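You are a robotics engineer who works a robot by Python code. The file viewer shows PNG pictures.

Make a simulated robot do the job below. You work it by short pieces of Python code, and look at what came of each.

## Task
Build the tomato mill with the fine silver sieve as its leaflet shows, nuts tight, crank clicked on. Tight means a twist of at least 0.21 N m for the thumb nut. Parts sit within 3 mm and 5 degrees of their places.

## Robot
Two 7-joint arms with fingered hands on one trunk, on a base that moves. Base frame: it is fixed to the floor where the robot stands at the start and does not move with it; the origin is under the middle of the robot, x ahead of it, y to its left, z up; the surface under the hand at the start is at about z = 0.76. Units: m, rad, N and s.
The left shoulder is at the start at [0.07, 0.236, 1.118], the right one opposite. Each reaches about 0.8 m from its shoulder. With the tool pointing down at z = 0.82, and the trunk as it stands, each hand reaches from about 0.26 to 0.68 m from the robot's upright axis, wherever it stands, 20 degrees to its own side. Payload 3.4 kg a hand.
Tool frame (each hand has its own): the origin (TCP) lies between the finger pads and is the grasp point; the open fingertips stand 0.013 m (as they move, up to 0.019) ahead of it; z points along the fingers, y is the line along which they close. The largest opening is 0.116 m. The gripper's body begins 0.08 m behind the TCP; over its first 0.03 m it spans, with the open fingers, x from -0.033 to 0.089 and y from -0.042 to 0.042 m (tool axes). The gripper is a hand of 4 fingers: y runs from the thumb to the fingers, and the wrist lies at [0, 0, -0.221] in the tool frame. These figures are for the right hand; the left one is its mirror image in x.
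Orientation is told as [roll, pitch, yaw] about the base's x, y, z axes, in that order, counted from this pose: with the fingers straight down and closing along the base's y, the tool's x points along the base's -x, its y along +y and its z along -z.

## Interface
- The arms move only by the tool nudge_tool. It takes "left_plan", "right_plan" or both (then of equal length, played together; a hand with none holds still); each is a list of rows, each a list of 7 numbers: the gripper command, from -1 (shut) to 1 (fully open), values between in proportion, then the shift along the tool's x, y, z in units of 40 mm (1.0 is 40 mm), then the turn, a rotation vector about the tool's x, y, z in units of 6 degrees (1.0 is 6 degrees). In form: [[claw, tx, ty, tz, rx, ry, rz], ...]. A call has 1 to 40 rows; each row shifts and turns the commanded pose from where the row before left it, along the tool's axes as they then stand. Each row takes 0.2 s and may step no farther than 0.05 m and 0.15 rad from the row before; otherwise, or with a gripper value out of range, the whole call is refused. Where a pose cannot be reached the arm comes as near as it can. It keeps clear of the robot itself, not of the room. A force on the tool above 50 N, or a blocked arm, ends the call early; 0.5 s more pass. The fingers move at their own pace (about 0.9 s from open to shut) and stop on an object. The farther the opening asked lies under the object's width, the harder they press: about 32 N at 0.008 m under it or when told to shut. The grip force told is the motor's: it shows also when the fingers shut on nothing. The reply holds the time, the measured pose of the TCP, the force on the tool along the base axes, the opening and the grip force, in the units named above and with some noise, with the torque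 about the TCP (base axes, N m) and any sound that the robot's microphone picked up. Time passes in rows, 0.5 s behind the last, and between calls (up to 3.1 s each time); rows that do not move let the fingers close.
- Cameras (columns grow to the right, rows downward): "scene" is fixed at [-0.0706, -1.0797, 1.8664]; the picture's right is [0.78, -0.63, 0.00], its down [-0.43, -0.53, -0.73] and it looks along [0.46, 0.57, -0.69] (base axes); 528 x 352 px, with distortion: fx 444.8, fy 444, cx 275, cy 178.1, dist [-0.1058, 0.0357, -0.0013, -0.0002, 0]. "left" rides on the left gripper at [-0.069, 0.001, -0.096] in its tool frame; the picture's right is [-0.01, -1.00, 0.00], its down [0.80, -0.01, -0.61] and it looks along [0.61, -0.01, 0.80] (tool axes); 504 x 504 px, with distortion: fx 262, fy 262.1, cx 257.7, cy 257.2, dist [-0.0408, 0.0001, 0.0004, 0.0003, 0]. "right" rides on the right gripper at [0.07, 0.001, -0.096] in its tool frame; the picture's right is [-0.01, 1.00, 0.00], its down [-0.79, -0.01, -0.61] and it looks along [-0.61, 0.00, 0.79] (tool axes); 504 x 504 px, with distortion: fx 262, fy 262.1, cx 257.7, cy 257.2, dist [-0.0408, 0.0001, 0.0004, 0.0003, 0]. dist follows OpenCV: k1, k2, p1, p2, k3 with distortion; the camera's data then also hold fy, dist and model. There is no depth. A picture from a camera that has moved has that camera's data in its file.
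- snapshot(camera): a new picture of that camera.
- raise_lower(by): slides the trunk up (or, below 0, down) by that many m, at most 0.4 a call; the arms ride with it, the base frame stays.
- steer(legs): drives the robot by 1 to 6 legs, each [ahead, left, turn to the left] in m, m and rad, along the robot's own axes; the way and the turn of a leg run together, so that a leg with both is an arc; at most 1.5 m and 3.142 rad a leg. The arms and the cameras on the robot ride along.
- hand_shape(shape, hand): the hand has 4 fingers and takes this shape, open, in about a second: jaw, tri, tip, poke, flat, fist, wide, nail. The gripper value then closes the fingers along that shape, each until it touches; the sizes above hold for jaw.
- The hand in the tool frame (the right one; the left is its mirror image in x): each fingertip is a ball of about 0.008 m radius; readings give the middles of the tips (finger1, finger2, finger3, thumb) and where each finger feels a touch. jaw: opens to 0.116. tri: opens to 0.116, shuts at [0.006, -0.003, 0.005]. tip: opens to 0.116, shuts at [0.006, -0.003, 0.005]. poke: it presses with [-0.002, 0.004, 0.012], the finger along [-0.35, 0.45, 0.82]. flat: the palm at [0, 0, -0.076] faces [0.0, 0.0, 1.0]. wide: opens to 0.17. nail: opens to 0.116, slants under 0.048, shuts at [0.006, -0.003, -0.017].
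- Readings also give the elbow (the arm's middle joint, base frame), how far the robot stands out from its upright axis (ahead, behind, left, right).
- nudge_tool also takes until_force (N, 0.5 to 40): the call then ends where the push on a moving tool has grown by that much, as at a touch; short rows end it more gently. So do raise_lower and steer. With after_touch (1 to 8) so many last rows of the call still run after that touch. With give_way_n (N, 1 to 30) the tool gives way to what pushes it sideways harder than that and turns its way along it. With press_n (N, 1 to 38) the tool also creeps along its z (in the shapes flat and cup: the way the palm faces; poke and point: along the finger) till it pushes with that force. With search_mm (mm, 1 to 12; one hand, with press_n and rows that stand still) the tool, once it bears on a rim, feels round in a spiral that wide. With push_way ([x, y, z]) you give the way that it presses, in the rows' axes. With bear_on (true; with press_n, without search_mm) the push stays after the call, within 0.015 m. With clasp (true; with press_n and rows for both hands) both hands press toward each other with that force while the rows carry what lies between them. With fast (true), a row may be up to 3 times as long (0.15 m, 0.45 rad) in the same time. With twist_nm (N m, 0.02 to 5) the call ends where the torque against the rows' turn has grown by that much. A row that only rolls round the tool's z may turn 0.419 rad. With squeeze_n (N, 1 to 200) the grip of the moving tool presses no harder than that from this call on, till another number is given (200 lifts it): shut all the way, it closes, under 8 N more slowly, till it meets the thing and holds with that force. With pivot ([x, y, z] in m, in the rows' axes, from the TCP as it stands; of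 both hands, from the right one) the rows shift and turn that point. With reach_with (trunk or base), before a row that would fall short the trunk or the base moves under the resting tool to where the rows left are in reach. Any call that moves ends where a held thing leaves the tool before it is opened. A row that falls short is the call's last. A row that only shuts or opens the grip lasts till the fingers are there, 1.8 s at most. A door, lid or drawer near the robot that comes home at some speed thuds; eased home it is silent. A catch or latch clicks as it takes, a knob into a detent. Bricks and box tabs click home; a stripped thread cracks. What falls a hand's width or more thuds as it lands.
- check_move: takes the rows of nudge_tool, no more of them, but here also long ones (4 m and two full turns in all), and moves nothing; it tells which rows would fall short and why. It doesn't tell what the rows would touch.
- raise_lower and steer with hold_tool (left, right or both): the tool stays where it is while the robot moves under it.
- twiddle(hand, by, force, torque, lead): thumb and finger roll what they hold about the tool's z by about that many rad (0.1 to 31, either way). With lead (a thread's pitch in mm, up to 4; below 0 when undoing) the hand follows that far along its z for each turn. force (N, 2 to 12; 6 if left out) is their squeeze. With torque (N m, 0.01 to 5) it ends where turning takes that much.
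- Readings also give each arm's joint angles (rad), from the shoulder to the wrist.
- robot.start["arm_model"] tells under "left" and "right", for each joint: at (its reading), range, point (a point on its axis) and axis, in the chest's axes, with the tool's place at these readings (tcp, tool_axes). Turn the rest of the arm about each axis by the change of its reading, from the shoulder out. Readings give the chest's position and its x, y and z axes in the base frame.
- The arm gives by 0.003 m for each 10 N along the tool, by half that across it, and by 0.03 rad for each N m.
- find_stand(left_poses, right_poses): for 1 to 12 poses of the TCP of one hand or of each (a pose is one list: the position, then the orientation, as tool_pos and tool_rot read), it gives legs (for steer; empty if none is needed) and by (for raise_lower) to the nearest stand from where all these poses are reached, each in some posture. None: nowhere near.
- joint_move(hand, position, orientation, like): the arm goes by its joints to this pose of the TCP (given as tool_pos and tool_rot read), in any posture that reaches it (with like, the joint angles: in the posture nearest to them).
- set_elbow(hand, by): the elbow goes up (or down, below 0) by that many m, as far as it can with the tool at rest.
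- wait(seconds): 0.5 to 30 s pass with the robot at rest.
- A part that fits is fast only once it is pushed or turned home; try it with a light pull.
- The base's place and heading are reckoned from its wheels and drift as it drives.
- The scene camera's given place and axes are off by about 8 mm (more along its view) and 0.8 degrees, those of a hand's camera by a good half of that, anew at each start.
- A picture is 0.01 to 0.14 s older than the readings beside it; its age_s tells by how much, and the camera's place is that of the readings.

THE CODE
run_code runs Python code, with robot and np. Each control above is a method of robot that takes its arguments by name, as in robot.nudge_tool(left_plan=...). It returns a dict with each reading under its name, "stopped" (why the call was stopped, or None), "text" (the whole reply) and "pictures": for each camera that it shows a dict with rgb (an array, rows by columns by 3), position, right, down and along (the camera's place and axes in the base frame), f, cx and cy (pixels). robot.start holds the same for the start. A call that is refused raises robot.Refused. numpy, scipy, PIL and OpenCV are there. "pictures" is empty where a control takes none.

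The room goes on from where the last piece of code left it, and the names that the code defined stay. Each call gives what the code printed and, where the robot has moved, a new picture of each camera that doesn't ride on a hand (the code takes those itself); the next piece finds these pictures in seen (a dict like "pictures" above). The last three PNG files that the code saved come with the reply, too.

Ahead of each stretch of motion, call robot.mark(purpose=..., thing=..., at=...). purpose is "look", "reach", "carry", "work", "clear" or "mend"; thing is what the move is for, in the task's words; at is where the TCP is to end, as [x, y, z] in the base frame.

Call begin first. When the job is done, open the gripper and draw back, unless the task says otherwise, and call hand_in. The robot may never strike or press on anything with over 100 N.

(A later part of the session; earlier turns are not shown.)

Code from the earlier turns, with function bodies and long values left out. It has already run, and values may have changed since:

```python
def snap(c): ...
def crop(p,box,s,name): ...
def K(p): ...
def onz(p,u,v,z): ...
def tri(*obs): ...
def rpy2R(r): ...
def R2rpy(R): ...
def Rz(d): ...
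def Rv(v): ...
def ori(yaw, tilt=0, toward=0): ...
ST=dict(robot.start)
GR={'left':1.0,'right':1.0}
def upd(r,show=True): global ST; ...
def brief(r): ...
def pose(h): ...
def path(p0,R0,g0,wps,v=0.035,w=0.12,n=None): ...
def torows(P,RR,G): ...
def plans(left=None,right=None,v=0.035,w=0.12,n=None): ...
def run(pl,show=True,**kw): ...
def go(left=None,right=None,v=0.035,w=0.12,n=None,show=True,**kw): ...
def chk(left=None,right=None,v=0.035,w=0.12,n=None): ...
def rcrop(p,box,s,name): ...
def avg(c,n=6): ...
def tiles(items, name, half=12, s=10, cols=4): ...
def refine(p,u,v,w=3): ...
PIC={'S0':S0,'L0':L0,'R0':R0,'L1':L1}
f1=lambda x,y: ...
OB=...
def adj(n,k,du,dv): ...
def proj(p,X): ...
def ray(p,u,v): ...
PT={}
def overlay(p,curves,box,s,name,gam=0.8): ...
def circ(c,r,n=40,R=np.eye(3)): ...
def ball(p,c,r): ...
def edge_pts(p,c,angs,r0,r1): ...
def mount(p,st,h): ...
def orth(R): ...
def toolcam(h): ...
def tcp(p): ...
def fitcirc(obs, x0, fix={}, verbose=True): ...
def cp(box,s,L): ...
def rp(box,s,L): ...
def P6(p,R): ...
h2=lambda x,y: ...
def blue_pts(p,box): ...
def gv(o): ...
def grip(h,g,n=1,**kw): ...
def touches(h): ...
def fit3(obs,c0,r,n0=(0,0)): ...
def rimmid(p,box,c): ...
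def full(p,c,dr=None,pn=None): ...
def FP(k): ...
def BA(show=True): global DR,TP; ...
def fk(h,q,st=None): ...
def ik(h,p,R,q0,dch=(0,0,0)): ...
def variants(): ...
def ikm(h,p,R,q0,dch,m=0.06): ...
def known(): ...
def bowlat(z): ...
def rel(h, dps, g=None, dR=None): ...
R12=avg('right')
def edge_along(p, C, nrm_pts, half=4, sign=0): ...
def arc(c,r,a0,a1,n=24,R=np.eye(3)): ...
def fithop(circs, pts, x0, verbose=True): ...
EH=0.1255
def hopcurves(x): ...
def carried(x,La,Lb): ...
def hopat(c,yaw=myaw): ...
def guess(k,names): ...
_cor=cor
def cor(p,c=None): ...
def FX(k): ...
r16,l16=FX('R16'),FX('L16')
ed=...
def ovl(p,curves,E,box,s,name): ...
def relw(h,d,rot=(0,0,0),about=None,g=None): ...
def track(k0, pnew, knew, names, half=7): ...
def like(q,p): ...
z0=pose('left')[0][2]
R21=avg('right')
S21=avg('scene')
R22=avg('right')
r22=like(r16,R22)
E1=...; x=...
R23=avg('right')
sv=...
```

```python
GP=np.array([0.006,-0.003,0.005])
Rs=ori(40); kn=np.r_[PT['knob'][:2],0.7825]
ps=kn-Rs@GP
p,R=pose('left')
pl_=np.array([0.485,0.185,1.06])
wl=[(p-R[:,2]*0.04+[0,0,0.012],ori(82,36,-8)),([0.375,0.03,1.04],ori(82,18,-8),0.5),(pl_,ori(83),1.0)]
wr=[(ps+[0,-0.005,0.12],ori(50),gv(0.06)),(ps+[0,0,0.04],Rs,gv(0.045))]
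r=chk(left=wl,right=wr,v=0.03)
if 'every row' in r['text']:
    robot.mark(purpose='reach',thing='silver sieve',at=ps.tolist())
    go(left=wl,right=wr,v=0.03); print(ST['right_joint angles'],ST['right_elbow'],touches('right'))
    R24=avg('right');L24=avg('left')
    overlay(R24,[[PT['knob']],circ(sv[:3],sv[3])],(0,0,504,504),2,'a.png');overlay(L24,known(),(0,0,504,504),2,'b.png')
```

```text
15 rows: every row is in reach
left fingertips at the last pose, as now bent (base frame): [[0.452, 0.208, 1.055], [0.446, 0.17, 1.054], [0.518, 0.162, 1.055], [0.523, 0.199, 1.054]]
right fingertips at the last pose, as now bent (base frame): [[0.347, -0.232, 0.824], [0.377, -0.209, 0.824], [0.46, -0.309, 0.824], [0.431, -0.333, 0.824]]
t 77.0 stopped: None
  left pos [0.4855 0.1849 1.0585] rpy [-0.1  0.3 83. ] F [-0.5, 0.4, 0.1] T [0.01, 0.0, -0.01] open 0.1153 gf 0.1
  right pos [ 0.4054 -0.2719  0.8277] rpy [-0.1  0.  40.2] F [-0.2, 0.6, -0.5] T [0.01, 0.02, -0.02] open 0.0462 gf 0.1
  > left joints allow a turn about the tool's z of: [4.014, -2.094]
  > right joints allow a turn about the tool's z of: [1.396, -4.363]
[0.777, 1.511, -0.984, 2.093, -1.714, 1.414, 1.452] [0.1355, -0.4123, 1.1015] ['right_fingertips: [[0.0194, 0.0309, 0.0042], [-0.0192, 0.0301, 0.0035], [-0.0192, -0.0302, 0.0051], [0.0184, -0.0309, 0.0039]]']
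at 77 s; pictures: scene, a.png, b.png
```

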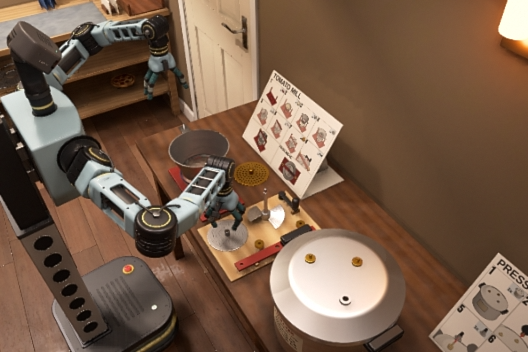

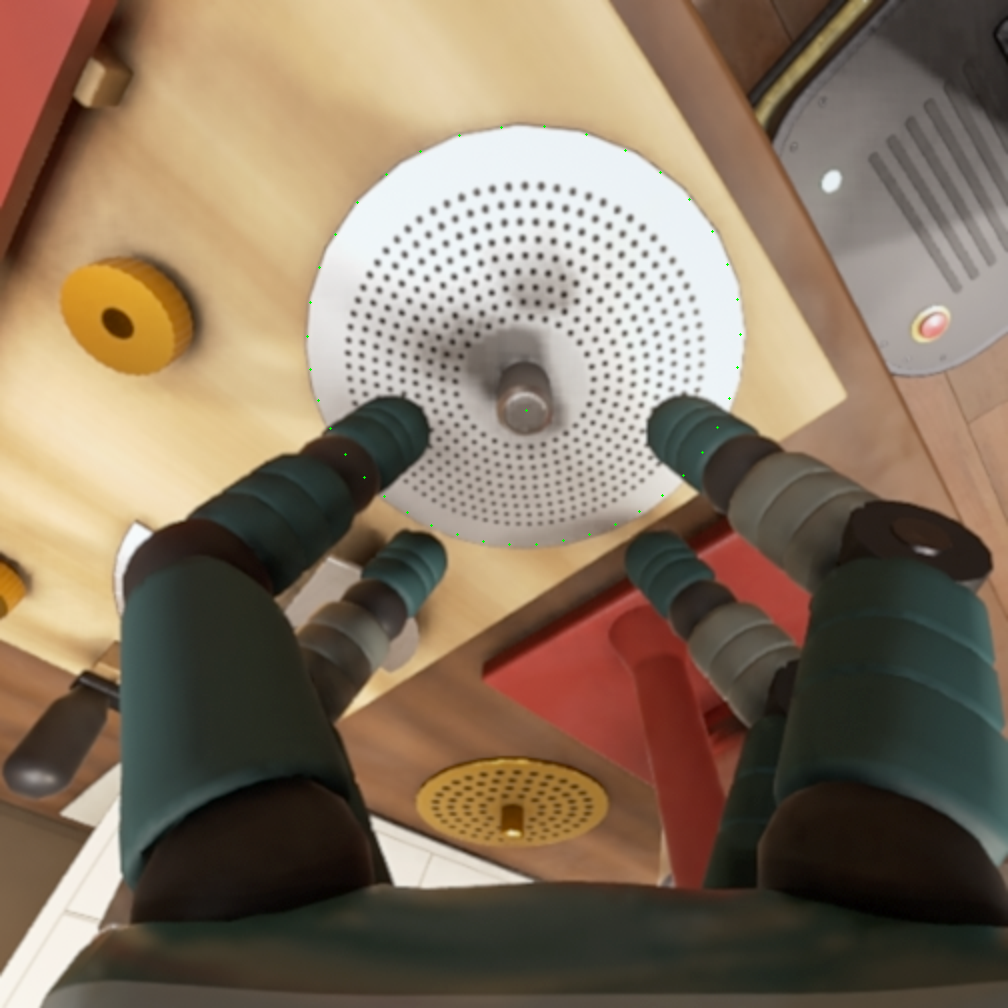

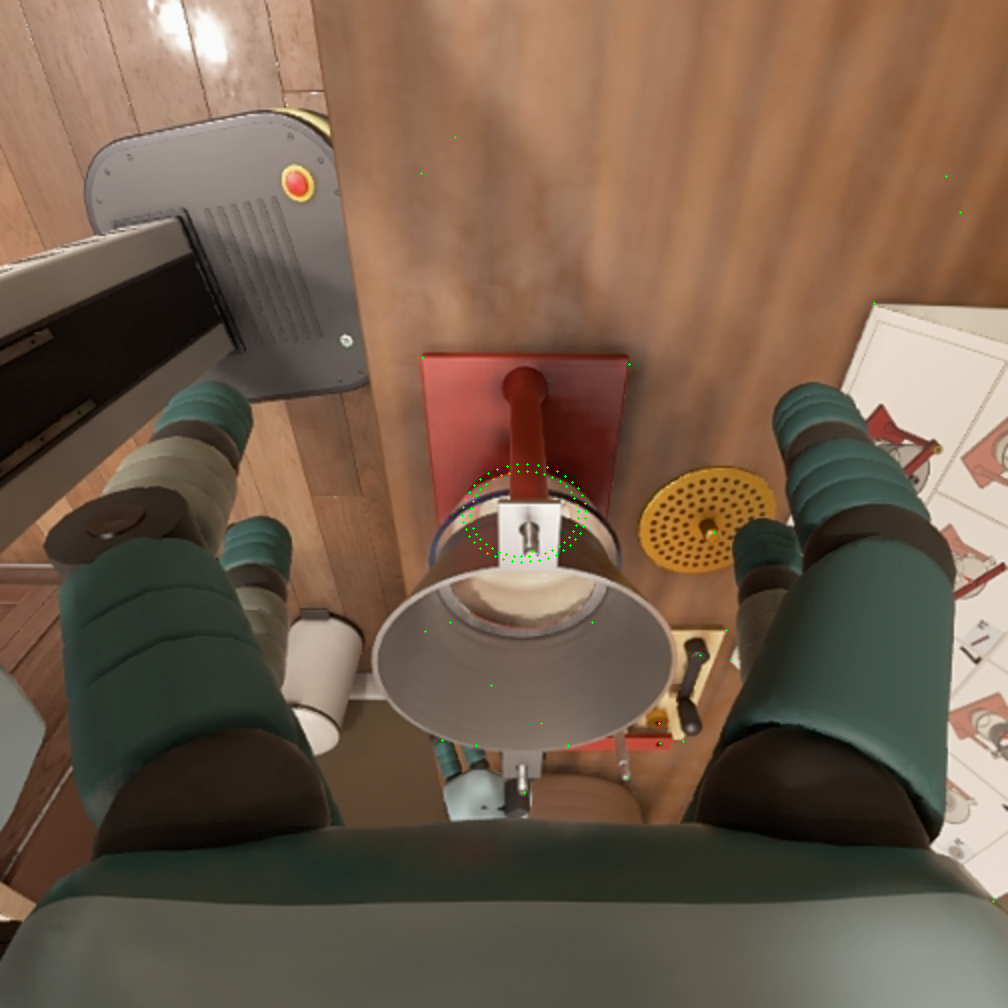

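```python
kn=onz(cor(R24),262.2,204.2,0.790); t,R=tcp(R24); print(kn,t)
d=np.r_[kn[:2],0.7825]-(t+R@GP); print(d)
p,R=pose('right')
go(right=[(p+d,R,gv(0.028))],v=0.015); print(touches('right'))
R25=avg('right'); crop(R25,(140,130,400,350),4,'a.png')
```

```text
[ 0.401 -0.278  0.79 ] [ 0.4052 -0.2711  0.8298]
[-0.0015 -0.0008 -0.0423]
t 78.4 stopped: None
  left pos [0.4853 0.1849 1.0584] rpy [-0.1  0.3 83. ] F [0.4, -0.6, -0.7] T [0.02, 0.01, -0.01] open 0.1153 gf 0.1
  right pos [ 0.403  -0.2733  0.7886] rpy [-0.1  0.  40.2] F [0.4, 0.1, 1.2] T [-0.05, -0.01, 0.0] open 0.027 gf 0.1
  > right joints allow a turn about the tool's z of: [1.396, -4.363]
['right_fingertips: [[0.0185, 0.0213, 0.0053], [-0.0187, 0.0211, 0.0037], [-0.0193, -0.0209, 0.0046], [0.0193, -0.0219, 0.0046]]', 'right_touch: [-, -, -, [0.0165, -0.0238, 0.0141]]']
at 78 s; pictures: scene, a.png
```

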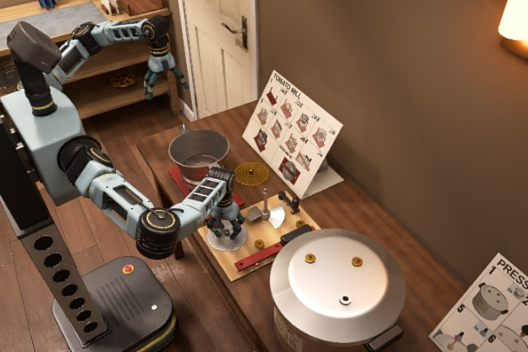

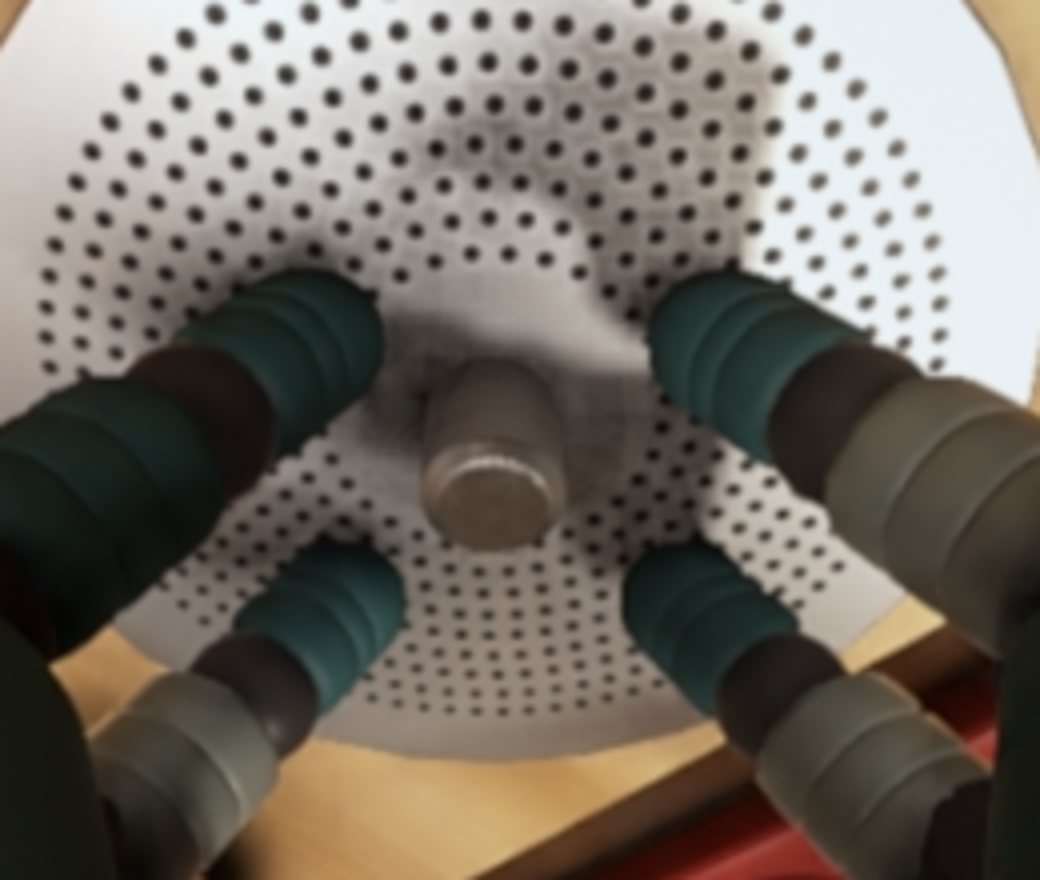

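```python
def intool(p,u,v,zt):
    q=_cor(toolcam(p['cam'])); o,d=ray(q,u,v); return o+d*(zt-o[2])/d[2]
t,R=tcp(R25); zt=t[2]-0.7905
k_t=intool(R25,263.3,255.3,zt); print(t,k_t)
GP=np.array([0.019,0.0,0.005])
d=k_t-GP; d[2]=0
p,R=pose('right'); w=p+R@d+[0,0,0.0015]
robot.mark(purpose='mend',thing='silver sieve',at=w.tolist())
go(right=[(p+R@d*0.3+[0,0,0.003],R),(w,R)],n=4); print(touches('right'))
R26=avg('right'); crop(R26,(140,110,400,330),4,'a.png')
```

```text
[ 0.4033 -0.2724  0.788 ] [ 0.0036 -0.0025 -0.0025]
t 79.9 stopped: None
  left pos [0.4853 0.1849 1.0584] rpy [-0.1  0.2 83. ] F [0.3, -0.2, 0.7] T [0.02, -0.01, 0.0] open 0.1153 gf 0.0
  right pos [ 0.4156 -0.2631  0.7878] rpy [-0.1  0.  40.2] F [0.4, 0.2, 1.9] T [-0.02, -0.05, 0.0] open 0.0269 gf 0.0
  > right joints allow a turn about the tool's z of: [1.396, -4.363]
['right_fingertips: [[0.0185, 0.0213, 0.0053], [-0.0189, 0.0225, 0.0056], [-0.0193, -0.0209, 0.0046], [0.0193, -0.0219, 0.0046]]']
at 80 s; pictures: scene, a.png
```

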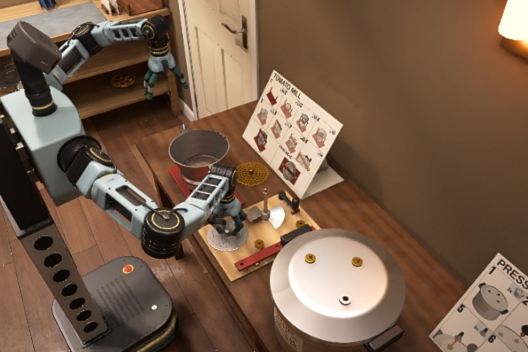

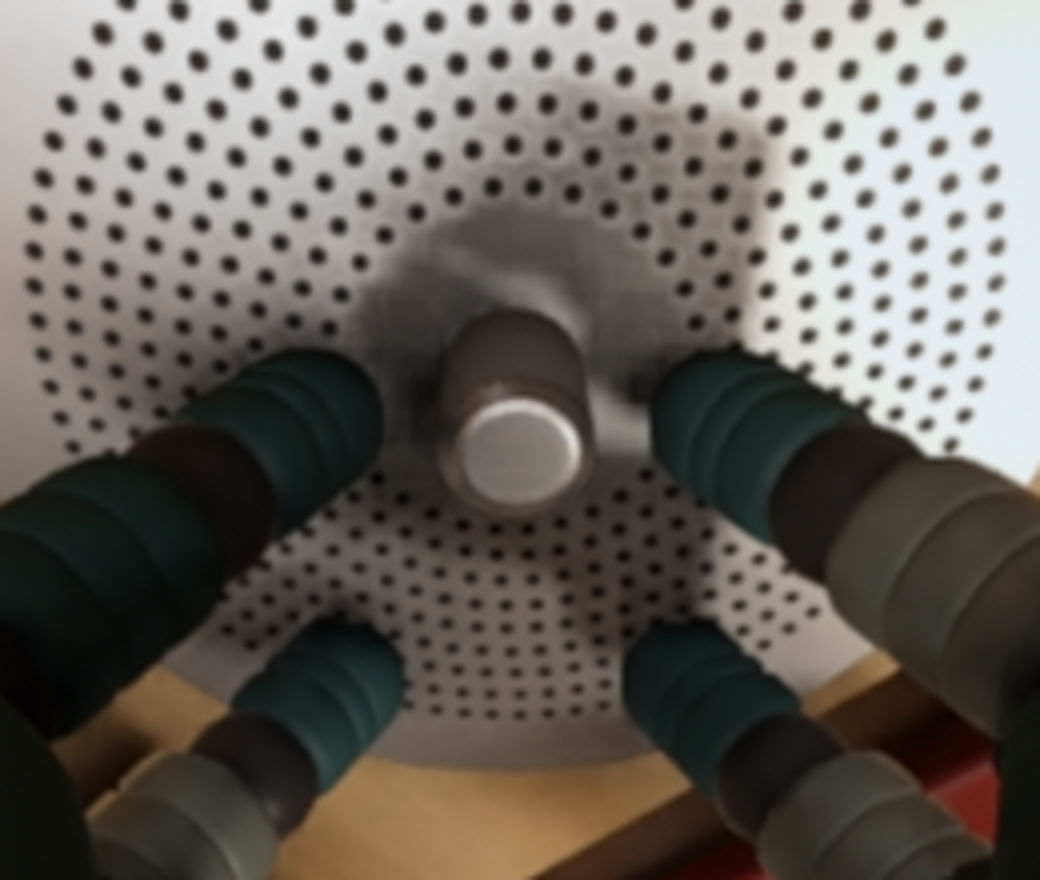

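```python
print(intool(R26,269,222.5,tcp(R26)[0][2]-0.7905))
robot.mark(purpose='reach',thing='silver sieve',at=pose('right')[0].tolist())
grip('right',-1,squeeze_n=20); print(touches('right'))
p,R=pose('right')
robot.mark(purpose='carry',thing='silver sieve',at=(p+[0,0,0.04]).tolist())
go(right=[(p+[0,0,0.04],R)],v=0.015); print(touches('right'))
R27=avg('right'); crop(R27,(0,0,504,504),2,'a.png')
```

```text
[ 0.02   -0.0004 -0.0024]
t 81.2 stopped: None
  left pos [0.4854 0.1848 1.0583] rpy [-0.1  0.2 83. ] F [0.8, 0.9, 0.3] T [0.01, -0.01, -0.01] open 0.1153 gf 0.2
  right pos [ 0.4159 -0.2631  0.7879] rpy [ 0.1  0.1 39.6] F [-0.3, -0.9, -0.3] T [-0.03, 0.02, 0.01] open 0.007 gf 10.2
  > right joints allow a turn about the tool's z of: [1.396, -4.363]
['right_fingertips: [[0.0191, 0.0157, 0.0053], [-0.0185, 0.0073, 0.0044], [-0.0191, -0.0074, 0.0052], [0.019, -0.0157, 0.0052]]', 'right_touch: [-, -, -, [0.0197, -0.0068, 0.0048]]']
t 82.7 stopped: None
  left pos [0.4854 0.1848 1.0583] rpy [-0.1  0.2 83. ] F [-0.4, -1.7, -0.4] T [-0.02, 0.04, -0.01] open 0.1153 gf 0.1
  right pos [ 0.4155 -0.2628  0.8275] rpy [ 0.1  0.1 39.8] F [0.3, 0.3, -1.6] T [-0.01, -0.01, -0.01] open 0.007 gf 19.8
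  > right joints allow a turn about the tool's z of: [1.396, -4.363]
['right_fingertips: [[0.0192, 0.0142, 0.0042], [-0.0187, 0.0054, 0.0041], [-0.0194, -0.0046, 0.0037], [0.0192, -0.0116, 0.0044]]', 'right_touch: [[0.0199, 0.0085, 0.0043], -, -, [0.0189, -0.0073, 0.0045]]']
at 83 s; pictures: scene, a.png
```

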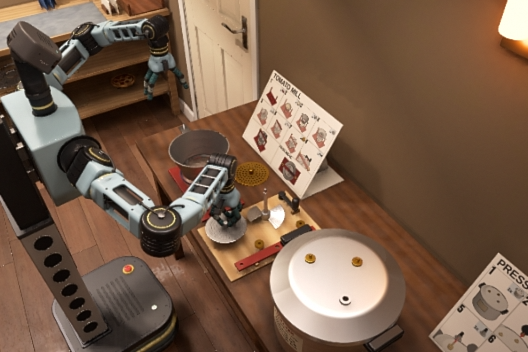

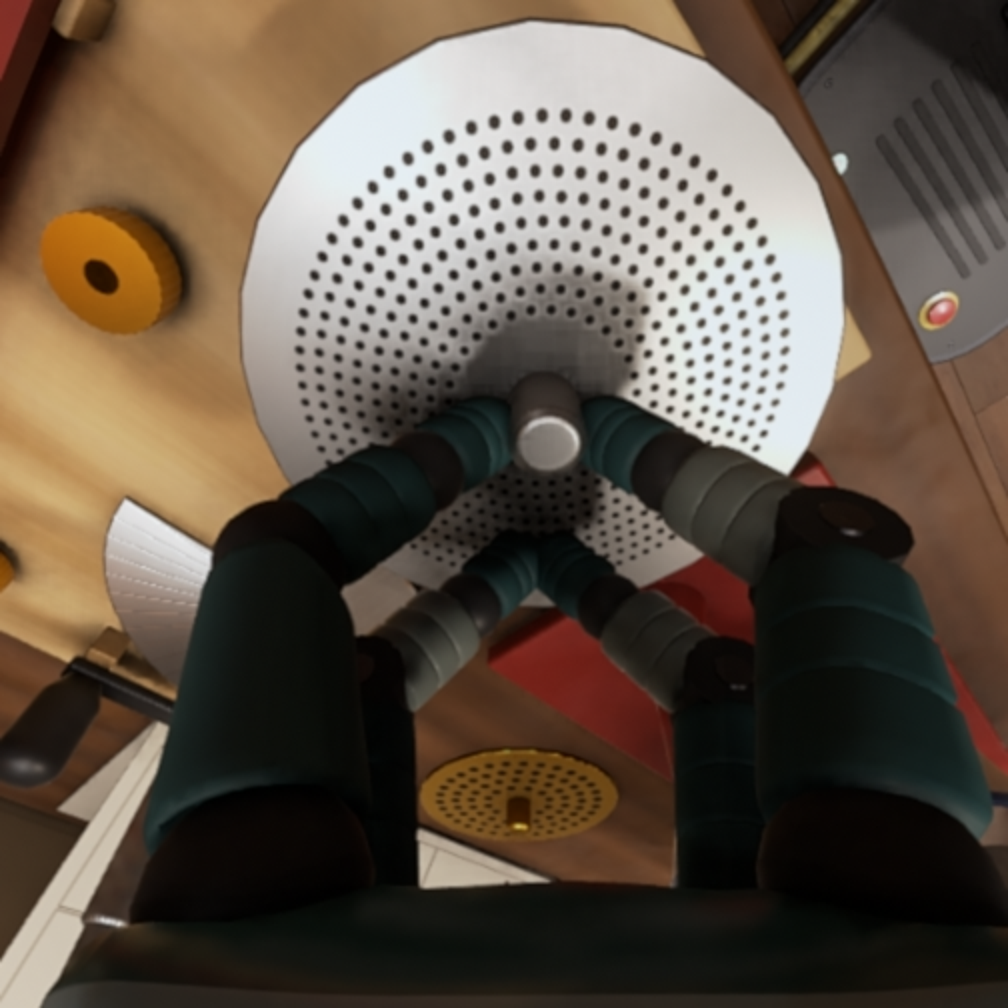

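```python
t,R=tcp(R27)
c0=t+R@np.array([0.0195,0.0015,0.015])
E=edge_along(R27,arc(c0,.065,90,350,50),arc(c0,.067,90,350,50),8,-1)
cs,ns=fit3([(R27,E)],c0,0.065); cs_t=R.T@(cs-t); ns_t=R.T@ns; print(cs_t,ns_t)
ovl(R27,[circ(cs,.065)],E,(100,0,440,320),3,'a.png')
# hopper ledge from the left camera
L27=avg('left'); PIC['L27']=L27
G={'L27':guess('L27',['studR','studL','gold','baseNL','baseFL','leafBL','boardFL','hub','shaft','bh3'])}
tiles([(PIC[k],*uv,n+' '+k) for k in G for n,uv in G[k].items()],'b.png',cols=5,half=10)
crop(L27,(180,240,345,410),6,'c.png')
```

```text
c [ 0.3989 -0.2772  0.8146] n [-0.034  -0.0093  0.9994] tilt 2.0 rms 1.17
[0.0216 0.0009 0.014 ] [ 0.0338  0.0141 -0.9993]
at 83 s; pictures: a.png, b.png, c.png
```

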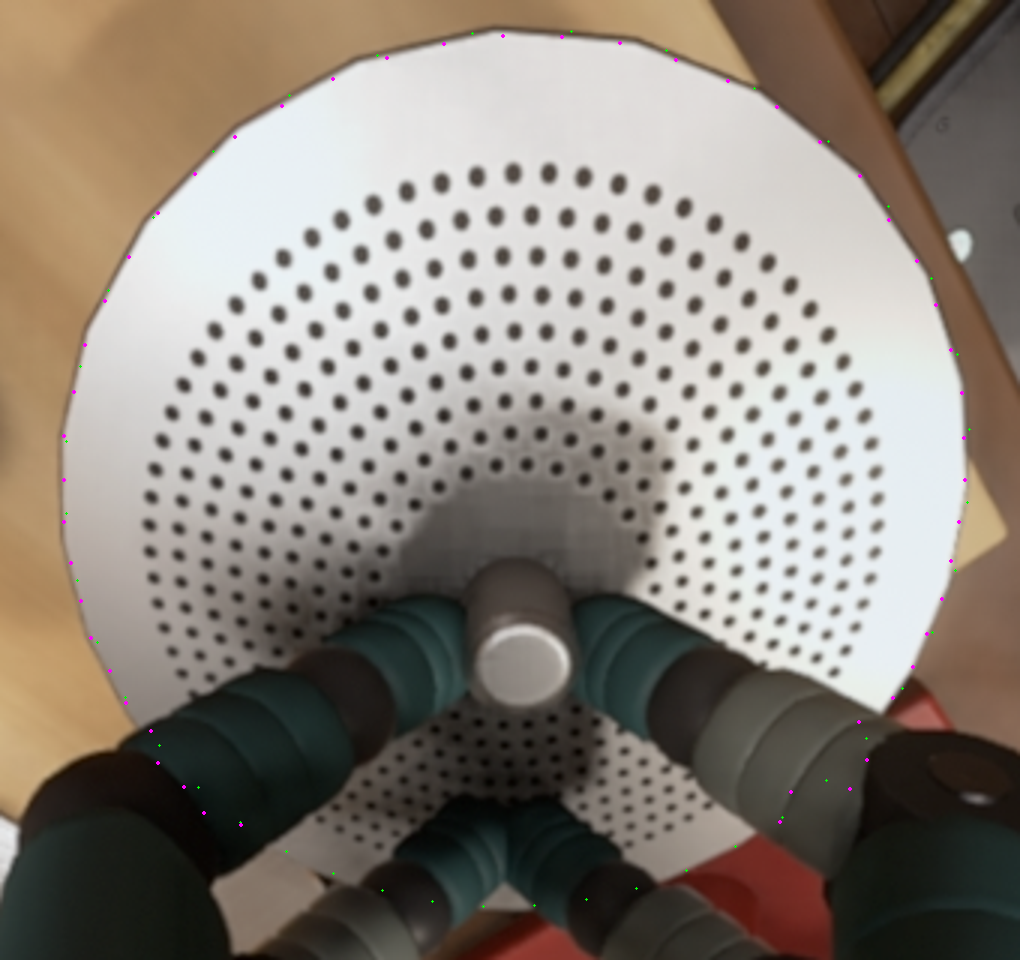

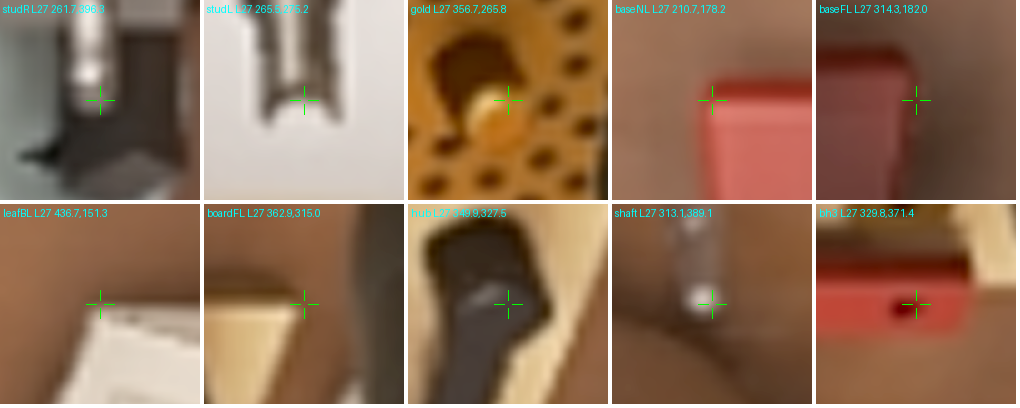

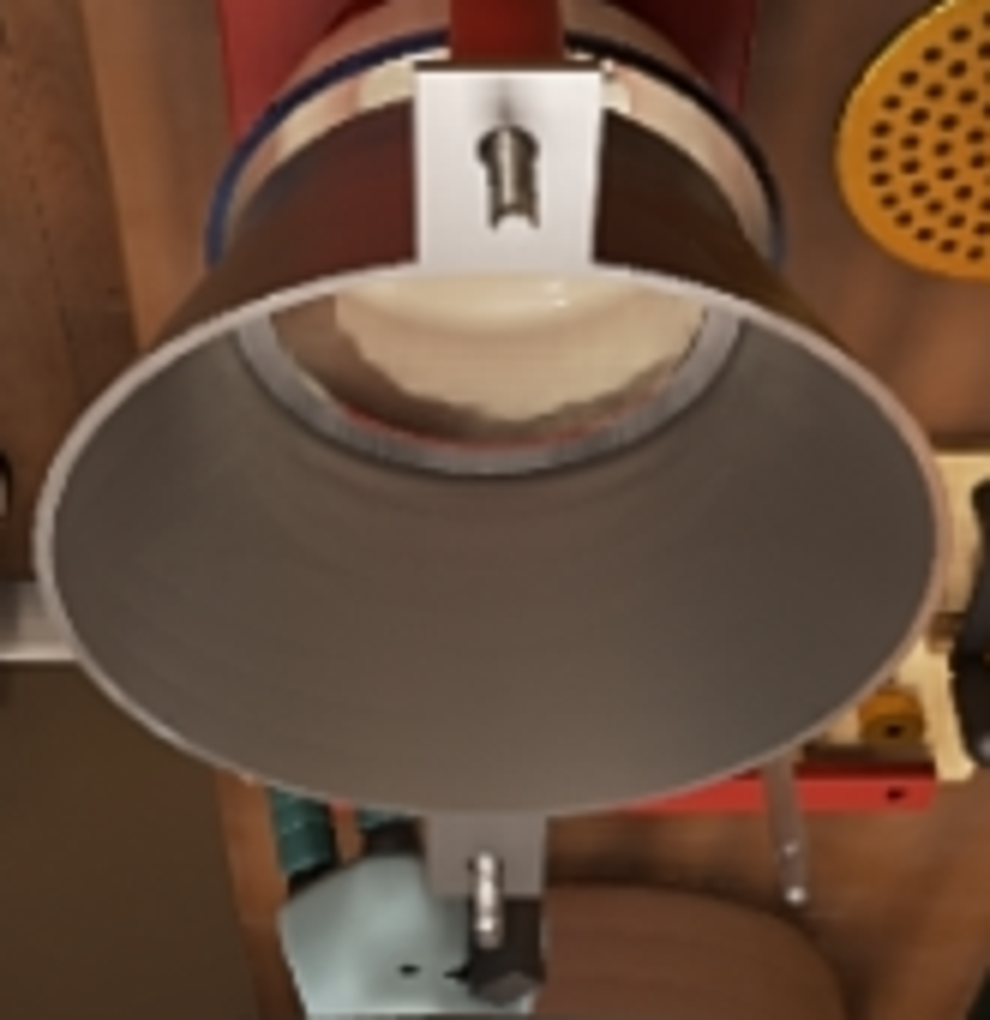

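```python
for n,d in {'studR':(-.9,-.3),'studL':(-.3,1.3),'gold':(-.6,1.9),'baseNL':(-.7,.2),'leafBL':(-.9,.3),'boardFL':(-.5,.3),'shaft':(-1,-.4),'bh3':(-1.2,.4)}.items(): OB[n]['L27']=(G['L27'][n][0]+d[0],G['L27'][n][1]+d[1])
cs_t=np.array([0.021,0.001,0.014]); HCn=np.array([0.466,-0.0385])
Rs=ori(35)
def svat(c): return np.array(c)-Rs@cs_t
p,R=pose('right')
wr=[(p+[0,-0.005,0.15],R),(svat([0.425,-0.19,1.015]),Rs),(svat([*(HCn+[-0.003,-0.012]),1.0]),Rs),(svat([*HCn,0.945]),Rs),(svat([*HCn,0.89]),Rs)]
r=chk(right=wr,v=0.03)
if 'every row' in r['text']:
    robot.mark(purpose='carry',thing='silver sieve',at=svat([*HCn,0.862]).tolist())
    go(right=wr,v=0.03); print(ST['right_joint angles'],ST['right_elbow'],touches('right'))
    R28=avg('right');L28=avg('left')
    hc_=[circ([*HCn,.9465],.0967),circ([*HCn,.858],.0684),circ([*HCn,.858],.058)]
    overlay(R28,hc_,(0,0,504,504),2,'a.png');overlay(L28,hc_,(160,220,365,425),5,'b.png')
```

```text
22 rows: every row is in reach
right fingertips at the last pose, as now bent (base frame): [[0.46, -0.028, 0.901], [0.496, -0.013, 0.901], [0.502, -0.021, 0.901], [0.474, -0.048, 0.901]]
t 87.6 stopped: None
  left pos [0.4849 0.186  1.0571] rpy [-0.1  0.3 83. ] F [0.3, 0.1, -0.1] T [0.01, 0.02, 0.0] open 0.1153 gf 0.1
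  right pos [ 0.4827 -0.0277  0.9049] rpy [ 0.2 -0.1 35.4] F [-0.1, 0.0, -1.6] T [0.02, -0.01, 0.0] open 0.0069 gf 20.0
  > right joints allow a turn about the tool's z of: [0.873, -5.061]
[1.55, 0.695, -1.532, 1.827, -1.581, 1.595, 2.089] [0.3277, -0.2892, 1.1203] ['right_fingertips: [[0.0192, 0.0142, 0.0042], [-0.0187, 0.0054, 0.0041], [-0.0194, -0.0046, 0.0037], [0.0188, -0.012, 0.004]]', 'right_touch: [[0.0197, 0.0087, 0.004], -, -, [0.0187, -0.0075, 0.0037]]']
at 88 s; pictures: scene, a.png, b.png
```

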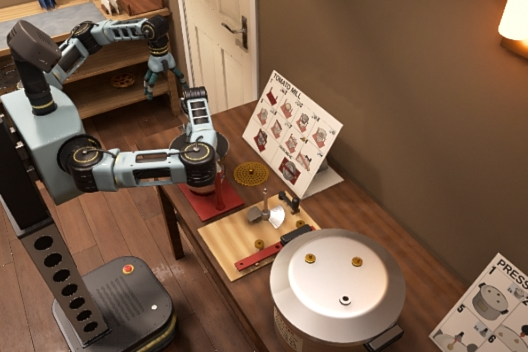

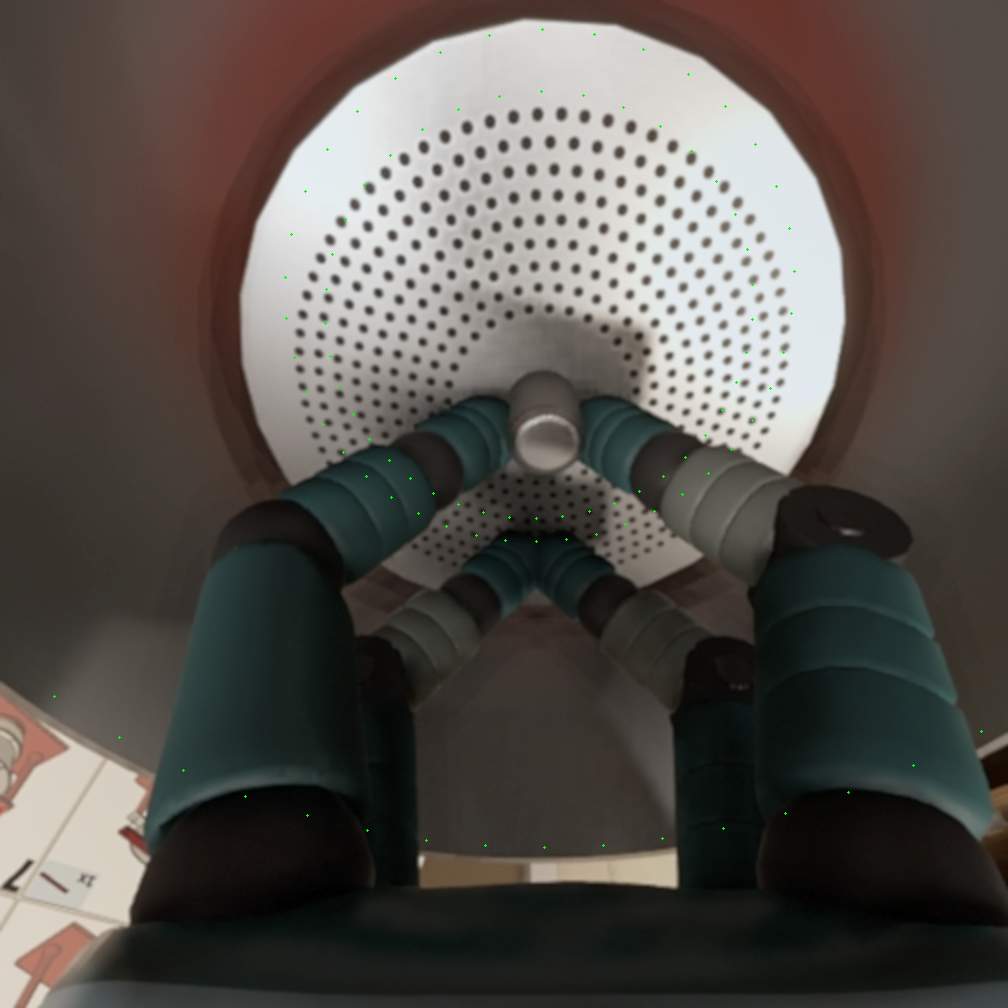

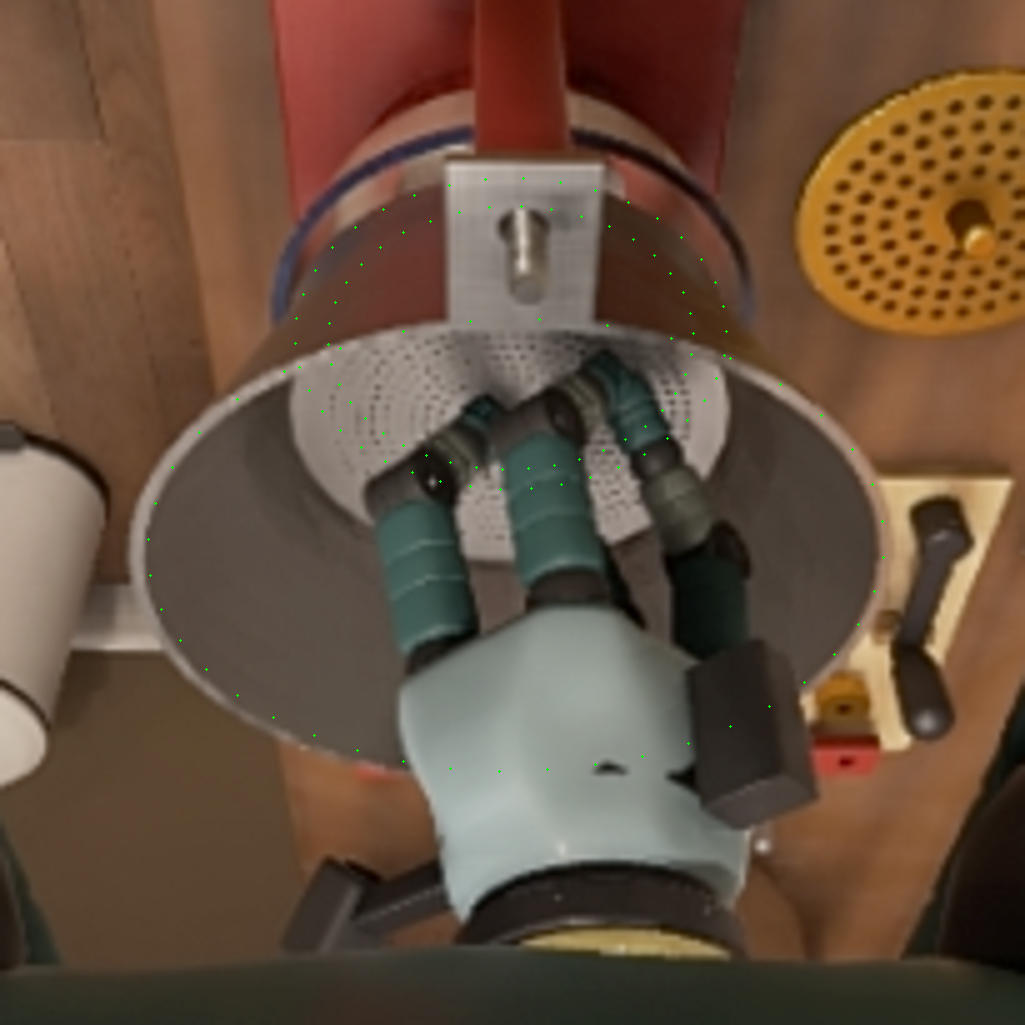

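```python
print(track('L27',L28,'L28',['gold','baseNL','leafBL','boardFL']))
BA(show=False)
l27=FX('L27'); l28=like(l27,L28)
hr=fitcirc([(l27,edge_along(l27,arc([*HCn,.9465],.0967,0,355,60),arc([*HCn,.9465],.099,0,355,60),3,+1))],[*HCn,.9465,.0967],{3:.0967})
hl=fitcirc([(l27,cp((180,240),6,[(238,335),(270,395),(350,450),(420,471),(490,477),(570,468),(660,425),(720,365),(742,325)]))],[*HCn,.858,.0684],{3:.0684})
s_=fitcirc([(l28,cp((160,220),5,[(291,400),(296,445),(320,488),(360,520),(490,561),(600,552),(715,465),(731,410),(724,372)]))],[*HCn,.89,.065],{3:.065})
s_=fitcirc([(l28,cp((160,220),5,[(291,400),(296,445),(320,488),(360,520),(490,561),(600,552),(715,465),(731,410),(724,372)]))],[*HCn,.89,.065],{2:.891})
t,R=tcp(R28); print(t+R@cs_t)
run(rel('right',[[0,0,-0.005]]*4+[[0,0,-0.003]]*6),until_force=2.5)
R29=avg('right');L29=avg('left'); print(tcp(R29)[0]+tcp(R29)[1]@cs_t)
crop(R29,(60,0,480,400),2.5,'a.png');crop(L29,(180,240,345,410),6,'b.png')
```

```text
[[-0.201   0.2621]
 [ 0.0051  0.5941]
 [-0.0795  0.5005]
 [-0.2584  0.1225]]
tips [0.0006 0.0009 0.008 ] drift [0.0011 0.0012 0.0019] cost 56.807918685874725
scene [ 0.004  -0.0031 -0.0023  0.0081  0.0093 -0.0027] +- [0.0039 0.0041 0.0035 0.0027 0.0026 0.0023]
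left [ 0.0011 -0.0002 -0.003  -0.0006  0.0018  0.0015] +- [0.0003 0.0008 0.001  0.0013 0.0015 0.0013]
right [-0.0054 -0.0033 -0.0006 -0.0006 -0.0013 -0.009 ] +- [0.0004 0.0008 0.001  0.0015 0.0018 0.0014]
{'L0': [0.9, 1.5, 0.3, -0.7, 0.0, 1.5], 'R0': [0.4, 0.5, 0.1, 0.3, 1.4, 1.1], 'L1': [0.0, 0.2, -0.1, 0.1, 0.5, 0.5], 'L2': [0.1, 0.5, -0.4, 0.2, -0.4, -1.6], 'R2': [-0.2, 0.9, 0.1, -0.5, 0.5, 0.6], 'R6': [1.0, -0.6, 0.9, 0.0, 0.5, -1.1], 'L6': [-0.3, 0.7, -0.1, 1.0, -0.6, 1.4], 'R11': [0.1, 0.5, 1.4, 0.6, -0.4, 0.2], 'R12': [0.1, -2.0, -0.5, -0.5, -1.3, -1.1], 'R16': [1.0, -0.3, -0.4, 0.4, 0.4, -1.0], 'L16': [0.7, -0.2, 0.2, -0.0, 0.5, -1.4], 'L27': [0.3, -0.6, -0.1, -1.0, 1.0, -0.5]}
[ 0.4654 -0.0396  0.9485  0.0967] rms mm 0.42
[ 0.4646 -0.0441  0.8581  0.0684] rms mm 0.5
[ 0.4665 -0.0366  0.8935  0.065 ] rms mm 0.7
[ 0.4662 -0.0394  0.891   0.0656] rms mm 0.71
[ 0.4658 -0.0387  0.8915]
t 89.9 stopped: stopped in row 9 (right hand): the force on the tool changed by as much as was asked; the commanded pose now lies on the row's line, as far along as the tool got
  left pos [0.485  0.186  1.0569] rpy [-0.1  0.3 83. ] F [-0.1, 0.7, 0.0] T [0.01, -0.01, -0.03] open 0.1153 gf 0.1
  right pos [ 0.4831 -0.0285  0.8786] rpy [ 0.1  0.1 35.4] F [-0.4, 0.8, 0.0] T [-0.03, 0.02, 0.02] open 0.0068 gf 19.3
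  > right joints allow a turn about the tool's z of: [0.873, -5.061]
  > stopped in row 9 (right hand): the force on the tool changed by as much as was asked; the commanded pose now lies on the row's line, as far along as the tool got
[ 0.4646 -0.0394  0.8643]
at 90 s; pictures: scene, a.png, b.png
```

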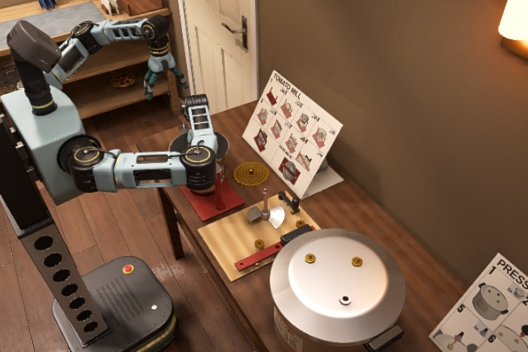

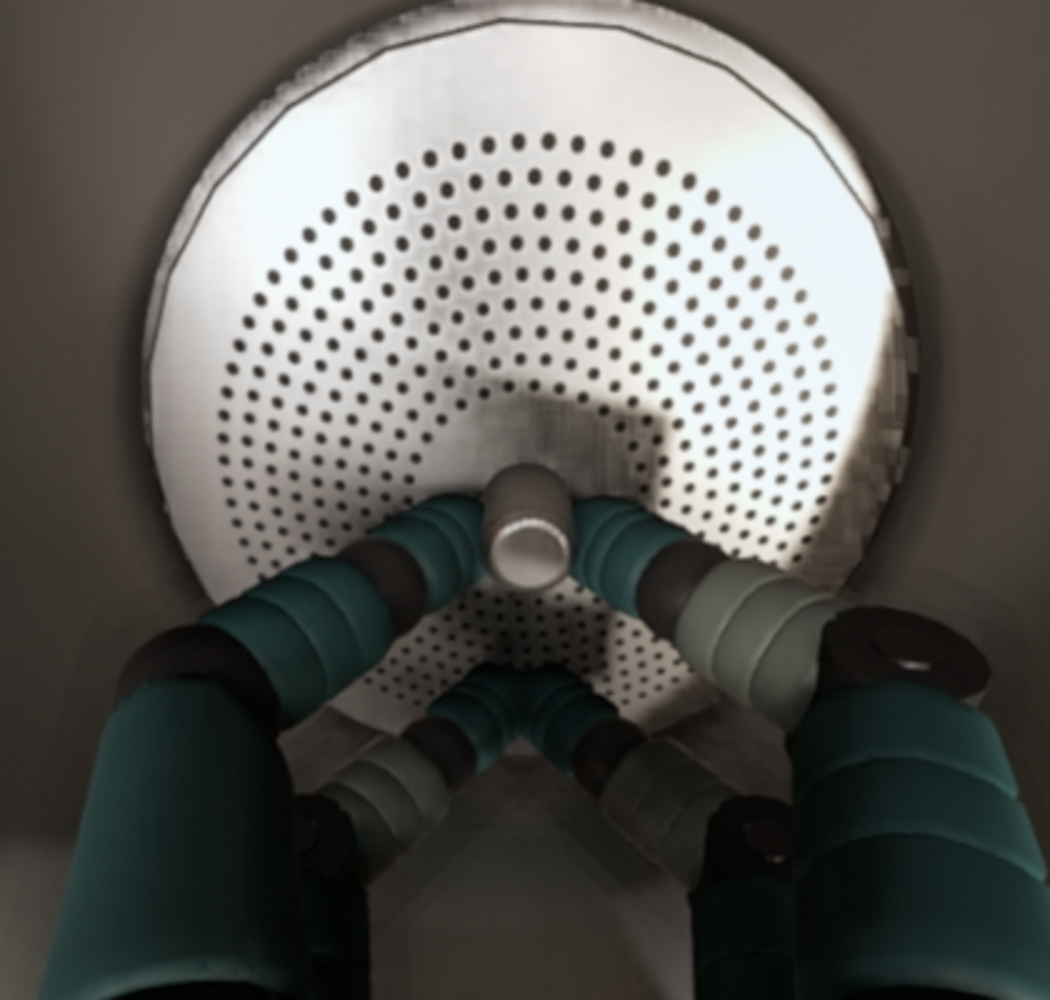

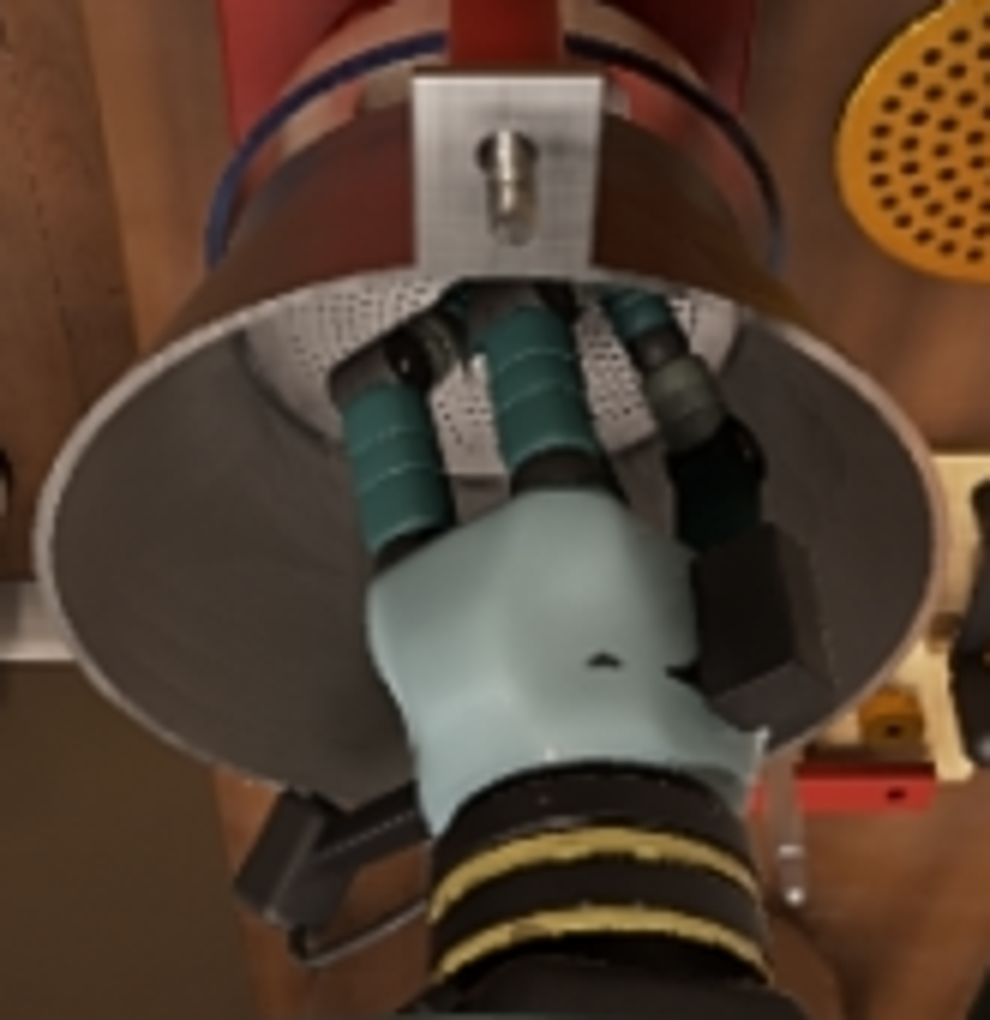

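```python
B=((60,0),2.5)
t,R=tcp(R29); zs=(t+R@cs_t)[2]
a_=fitcirc([(R29,cp(*B,[(150,365),(170,270),(217,183),(292,105),(387,48),(500,19),(621,27),(724,66),(812,134),(871,215),(903,310),(908,405),(890,495),(862,560),(152,440),(175,530),(205,590)]))],[*HCn,zs,.065],{2:zs})
b_=fitcirc([(R29,cp(*B,[(143,365),(155,275),(195,180),(260,100),(340,38),(430,2),(640,3),(730,42),(810,108),(870,190),(908,280),(917,370),(148,440)]))],[*HCn,zs,.068],{2:zs-0.003})
print(a_-b_)
```

```text
[ 0.4642 -0.0403  0.8643  0.0655] rms mm 0.1
[ 0.4631 -0.0412  0.8613  0.0673] rms mm 0.25
[ 0.0011  0.0009  0.003  -0.0018]
at 90 s; pictures: none, as the robot has not moved
```

```python
def oncyl(p,u,v,c,r):
    o,d=ray(cor(p),u,v); a=d[:2]@d[:2]; b=2*d[:2]@(o[:2]-c[:2]); cc=(o[:2]-c[:2])@(o[:2]-c[:2])-r*r
    D=b*b-4*a*cc
    return [o+d*s for s in ((-b-np.sqrt(max(D,0)))/(2*a),(-b+np.sqrt(max(D,0)))/(2*a))]
r12,r2,r6=FX('R12'),FX('R2'),FX('R6'); sh=PT['shaft']
for nm,a,b in (('w1',h2(272,176),cp((250,145),8,[(380,140)])[0]),('w2',h2(213,323),cp((250,145),8,[(424,648)])[0]),('g1',h2(398,270),cp((250,145),8,[(872,108)])[0])):
    X,e_=tri((r12,*a),(r2,*b)); print(nm,X,np.round(e_,4),'r',np.hypot(*(X-sh)[:2]).round(4),'az',np.degrees(np.arctan2(*(X-sh)[[1,0]])).round(1))
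X,e_=tri((r12,*h2(347,373)),(r6,*h2(501,210))); print(X,np.round(e_,4),np.hypot(*(X-sh)[:2]),np.degrees(np.arctan2(*(X-sh)[[1,0]])))
print('hub top',tri((r12,*h2(302,299)),(r2,*cp((250,145),8,[(632,405)])[0])),'shoulder',tri((r12,*h2(240,376)),(r2,*cp((250,145),8,[(628,668)])[0])))
Rp=ori(83); pp=np.r_[sh[:2],0.866]-Rp@GP
p,R=pose('right')
wr=[(p+[0,0,0.10],R),([0.505,-0.13,1.025],ori(50)),(pp+[-0.005,0.04,0.125],ori(78)),(pp+[0,0,0.07],Rp)]
robot.mark(purpose='clear',thing='silver sieve',at=(p+[0,0,0.1]).tolist())
grip('right',gv(0.034),show=False)
R30=avg('right')
r=chk(right=wr,v=0.033)
if 'every row' in r['text']:
    robot.mark(purpose='reach',thing='paddle',at=pp.tolist())
    go(right=wr,v=0.033); print(ST['right_joint angles'],ST['right_elbow'])
    R31=avg('right');L31=avg('left')
    overlay(R31,[[sh+[0,0,-k*0.02] for k in range(7)]],(0,0,504,504),2,'a.png');crop(L31,(180,240,345,410),6,'b.png');crop(R30,(60,0,480,400),2.5,'c.png')
```

```text
w1 [ 0.5378 -0.3547  0.7703] [0.0003 0.0003] r 0.0607 az -95.8
w2 [ 0.6039 -0.2954  0.7978] [0.0005 0.0005] r 0.0599 az -1.1
g1 [ 0.4819 -0.295   0.7945] [0.0003 0.0003] r 0.062 az -179.4
[ 0.5495 -0.2336  0.774 ] [0.0006 0.0006] 0.06101663092440961 84.7646580262319
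hub top (array([ 0.5417, -0.2952,  0.7996]), [np.float64(5.87495346455543e-06), np.float64(5.874953464640348e-06)]) shoulder (array([ 0.5411, -0.2958,  0.8925]), [np.float64(0.0002538897856244414), np.float64(0.00025388978562435483)])
17 rows: every row is in reach
right fingertips at the last pose, as now bent (base frame): [[0.517, -0.291, 0.937], [0.524, -0.253, 0.937], [0.571, -0.259, 0.936], [0.568, -0.297, 0.936]]
t 95.1 stopped: None
  left pos [0.4843 0.1835 1.0581] rpy [-0.1  0.3 83. ] F [-0.3, 1.1, 0.8] T [0.01, -0.01, 0.0] open 0.1153 gf 0.1
  right pos [ 0.5447 -0.2754  0.941 ] rpy [-0.2  0.1 82.8] F [0.1, 0.6, 0.2] T [-0.02, 0.0, -0.02] open 0.0344 gf 0.1
  > right joints allow a turn about the tool's z of: [2.443, -3.491]
[1.559, 1.077, -1.435, 1.475, -1.592, 1.689, 0.524] [0.2554, -0.3669, 1.1298]
at 95 s; pictures: scene, a.png, b.png, c.png
```

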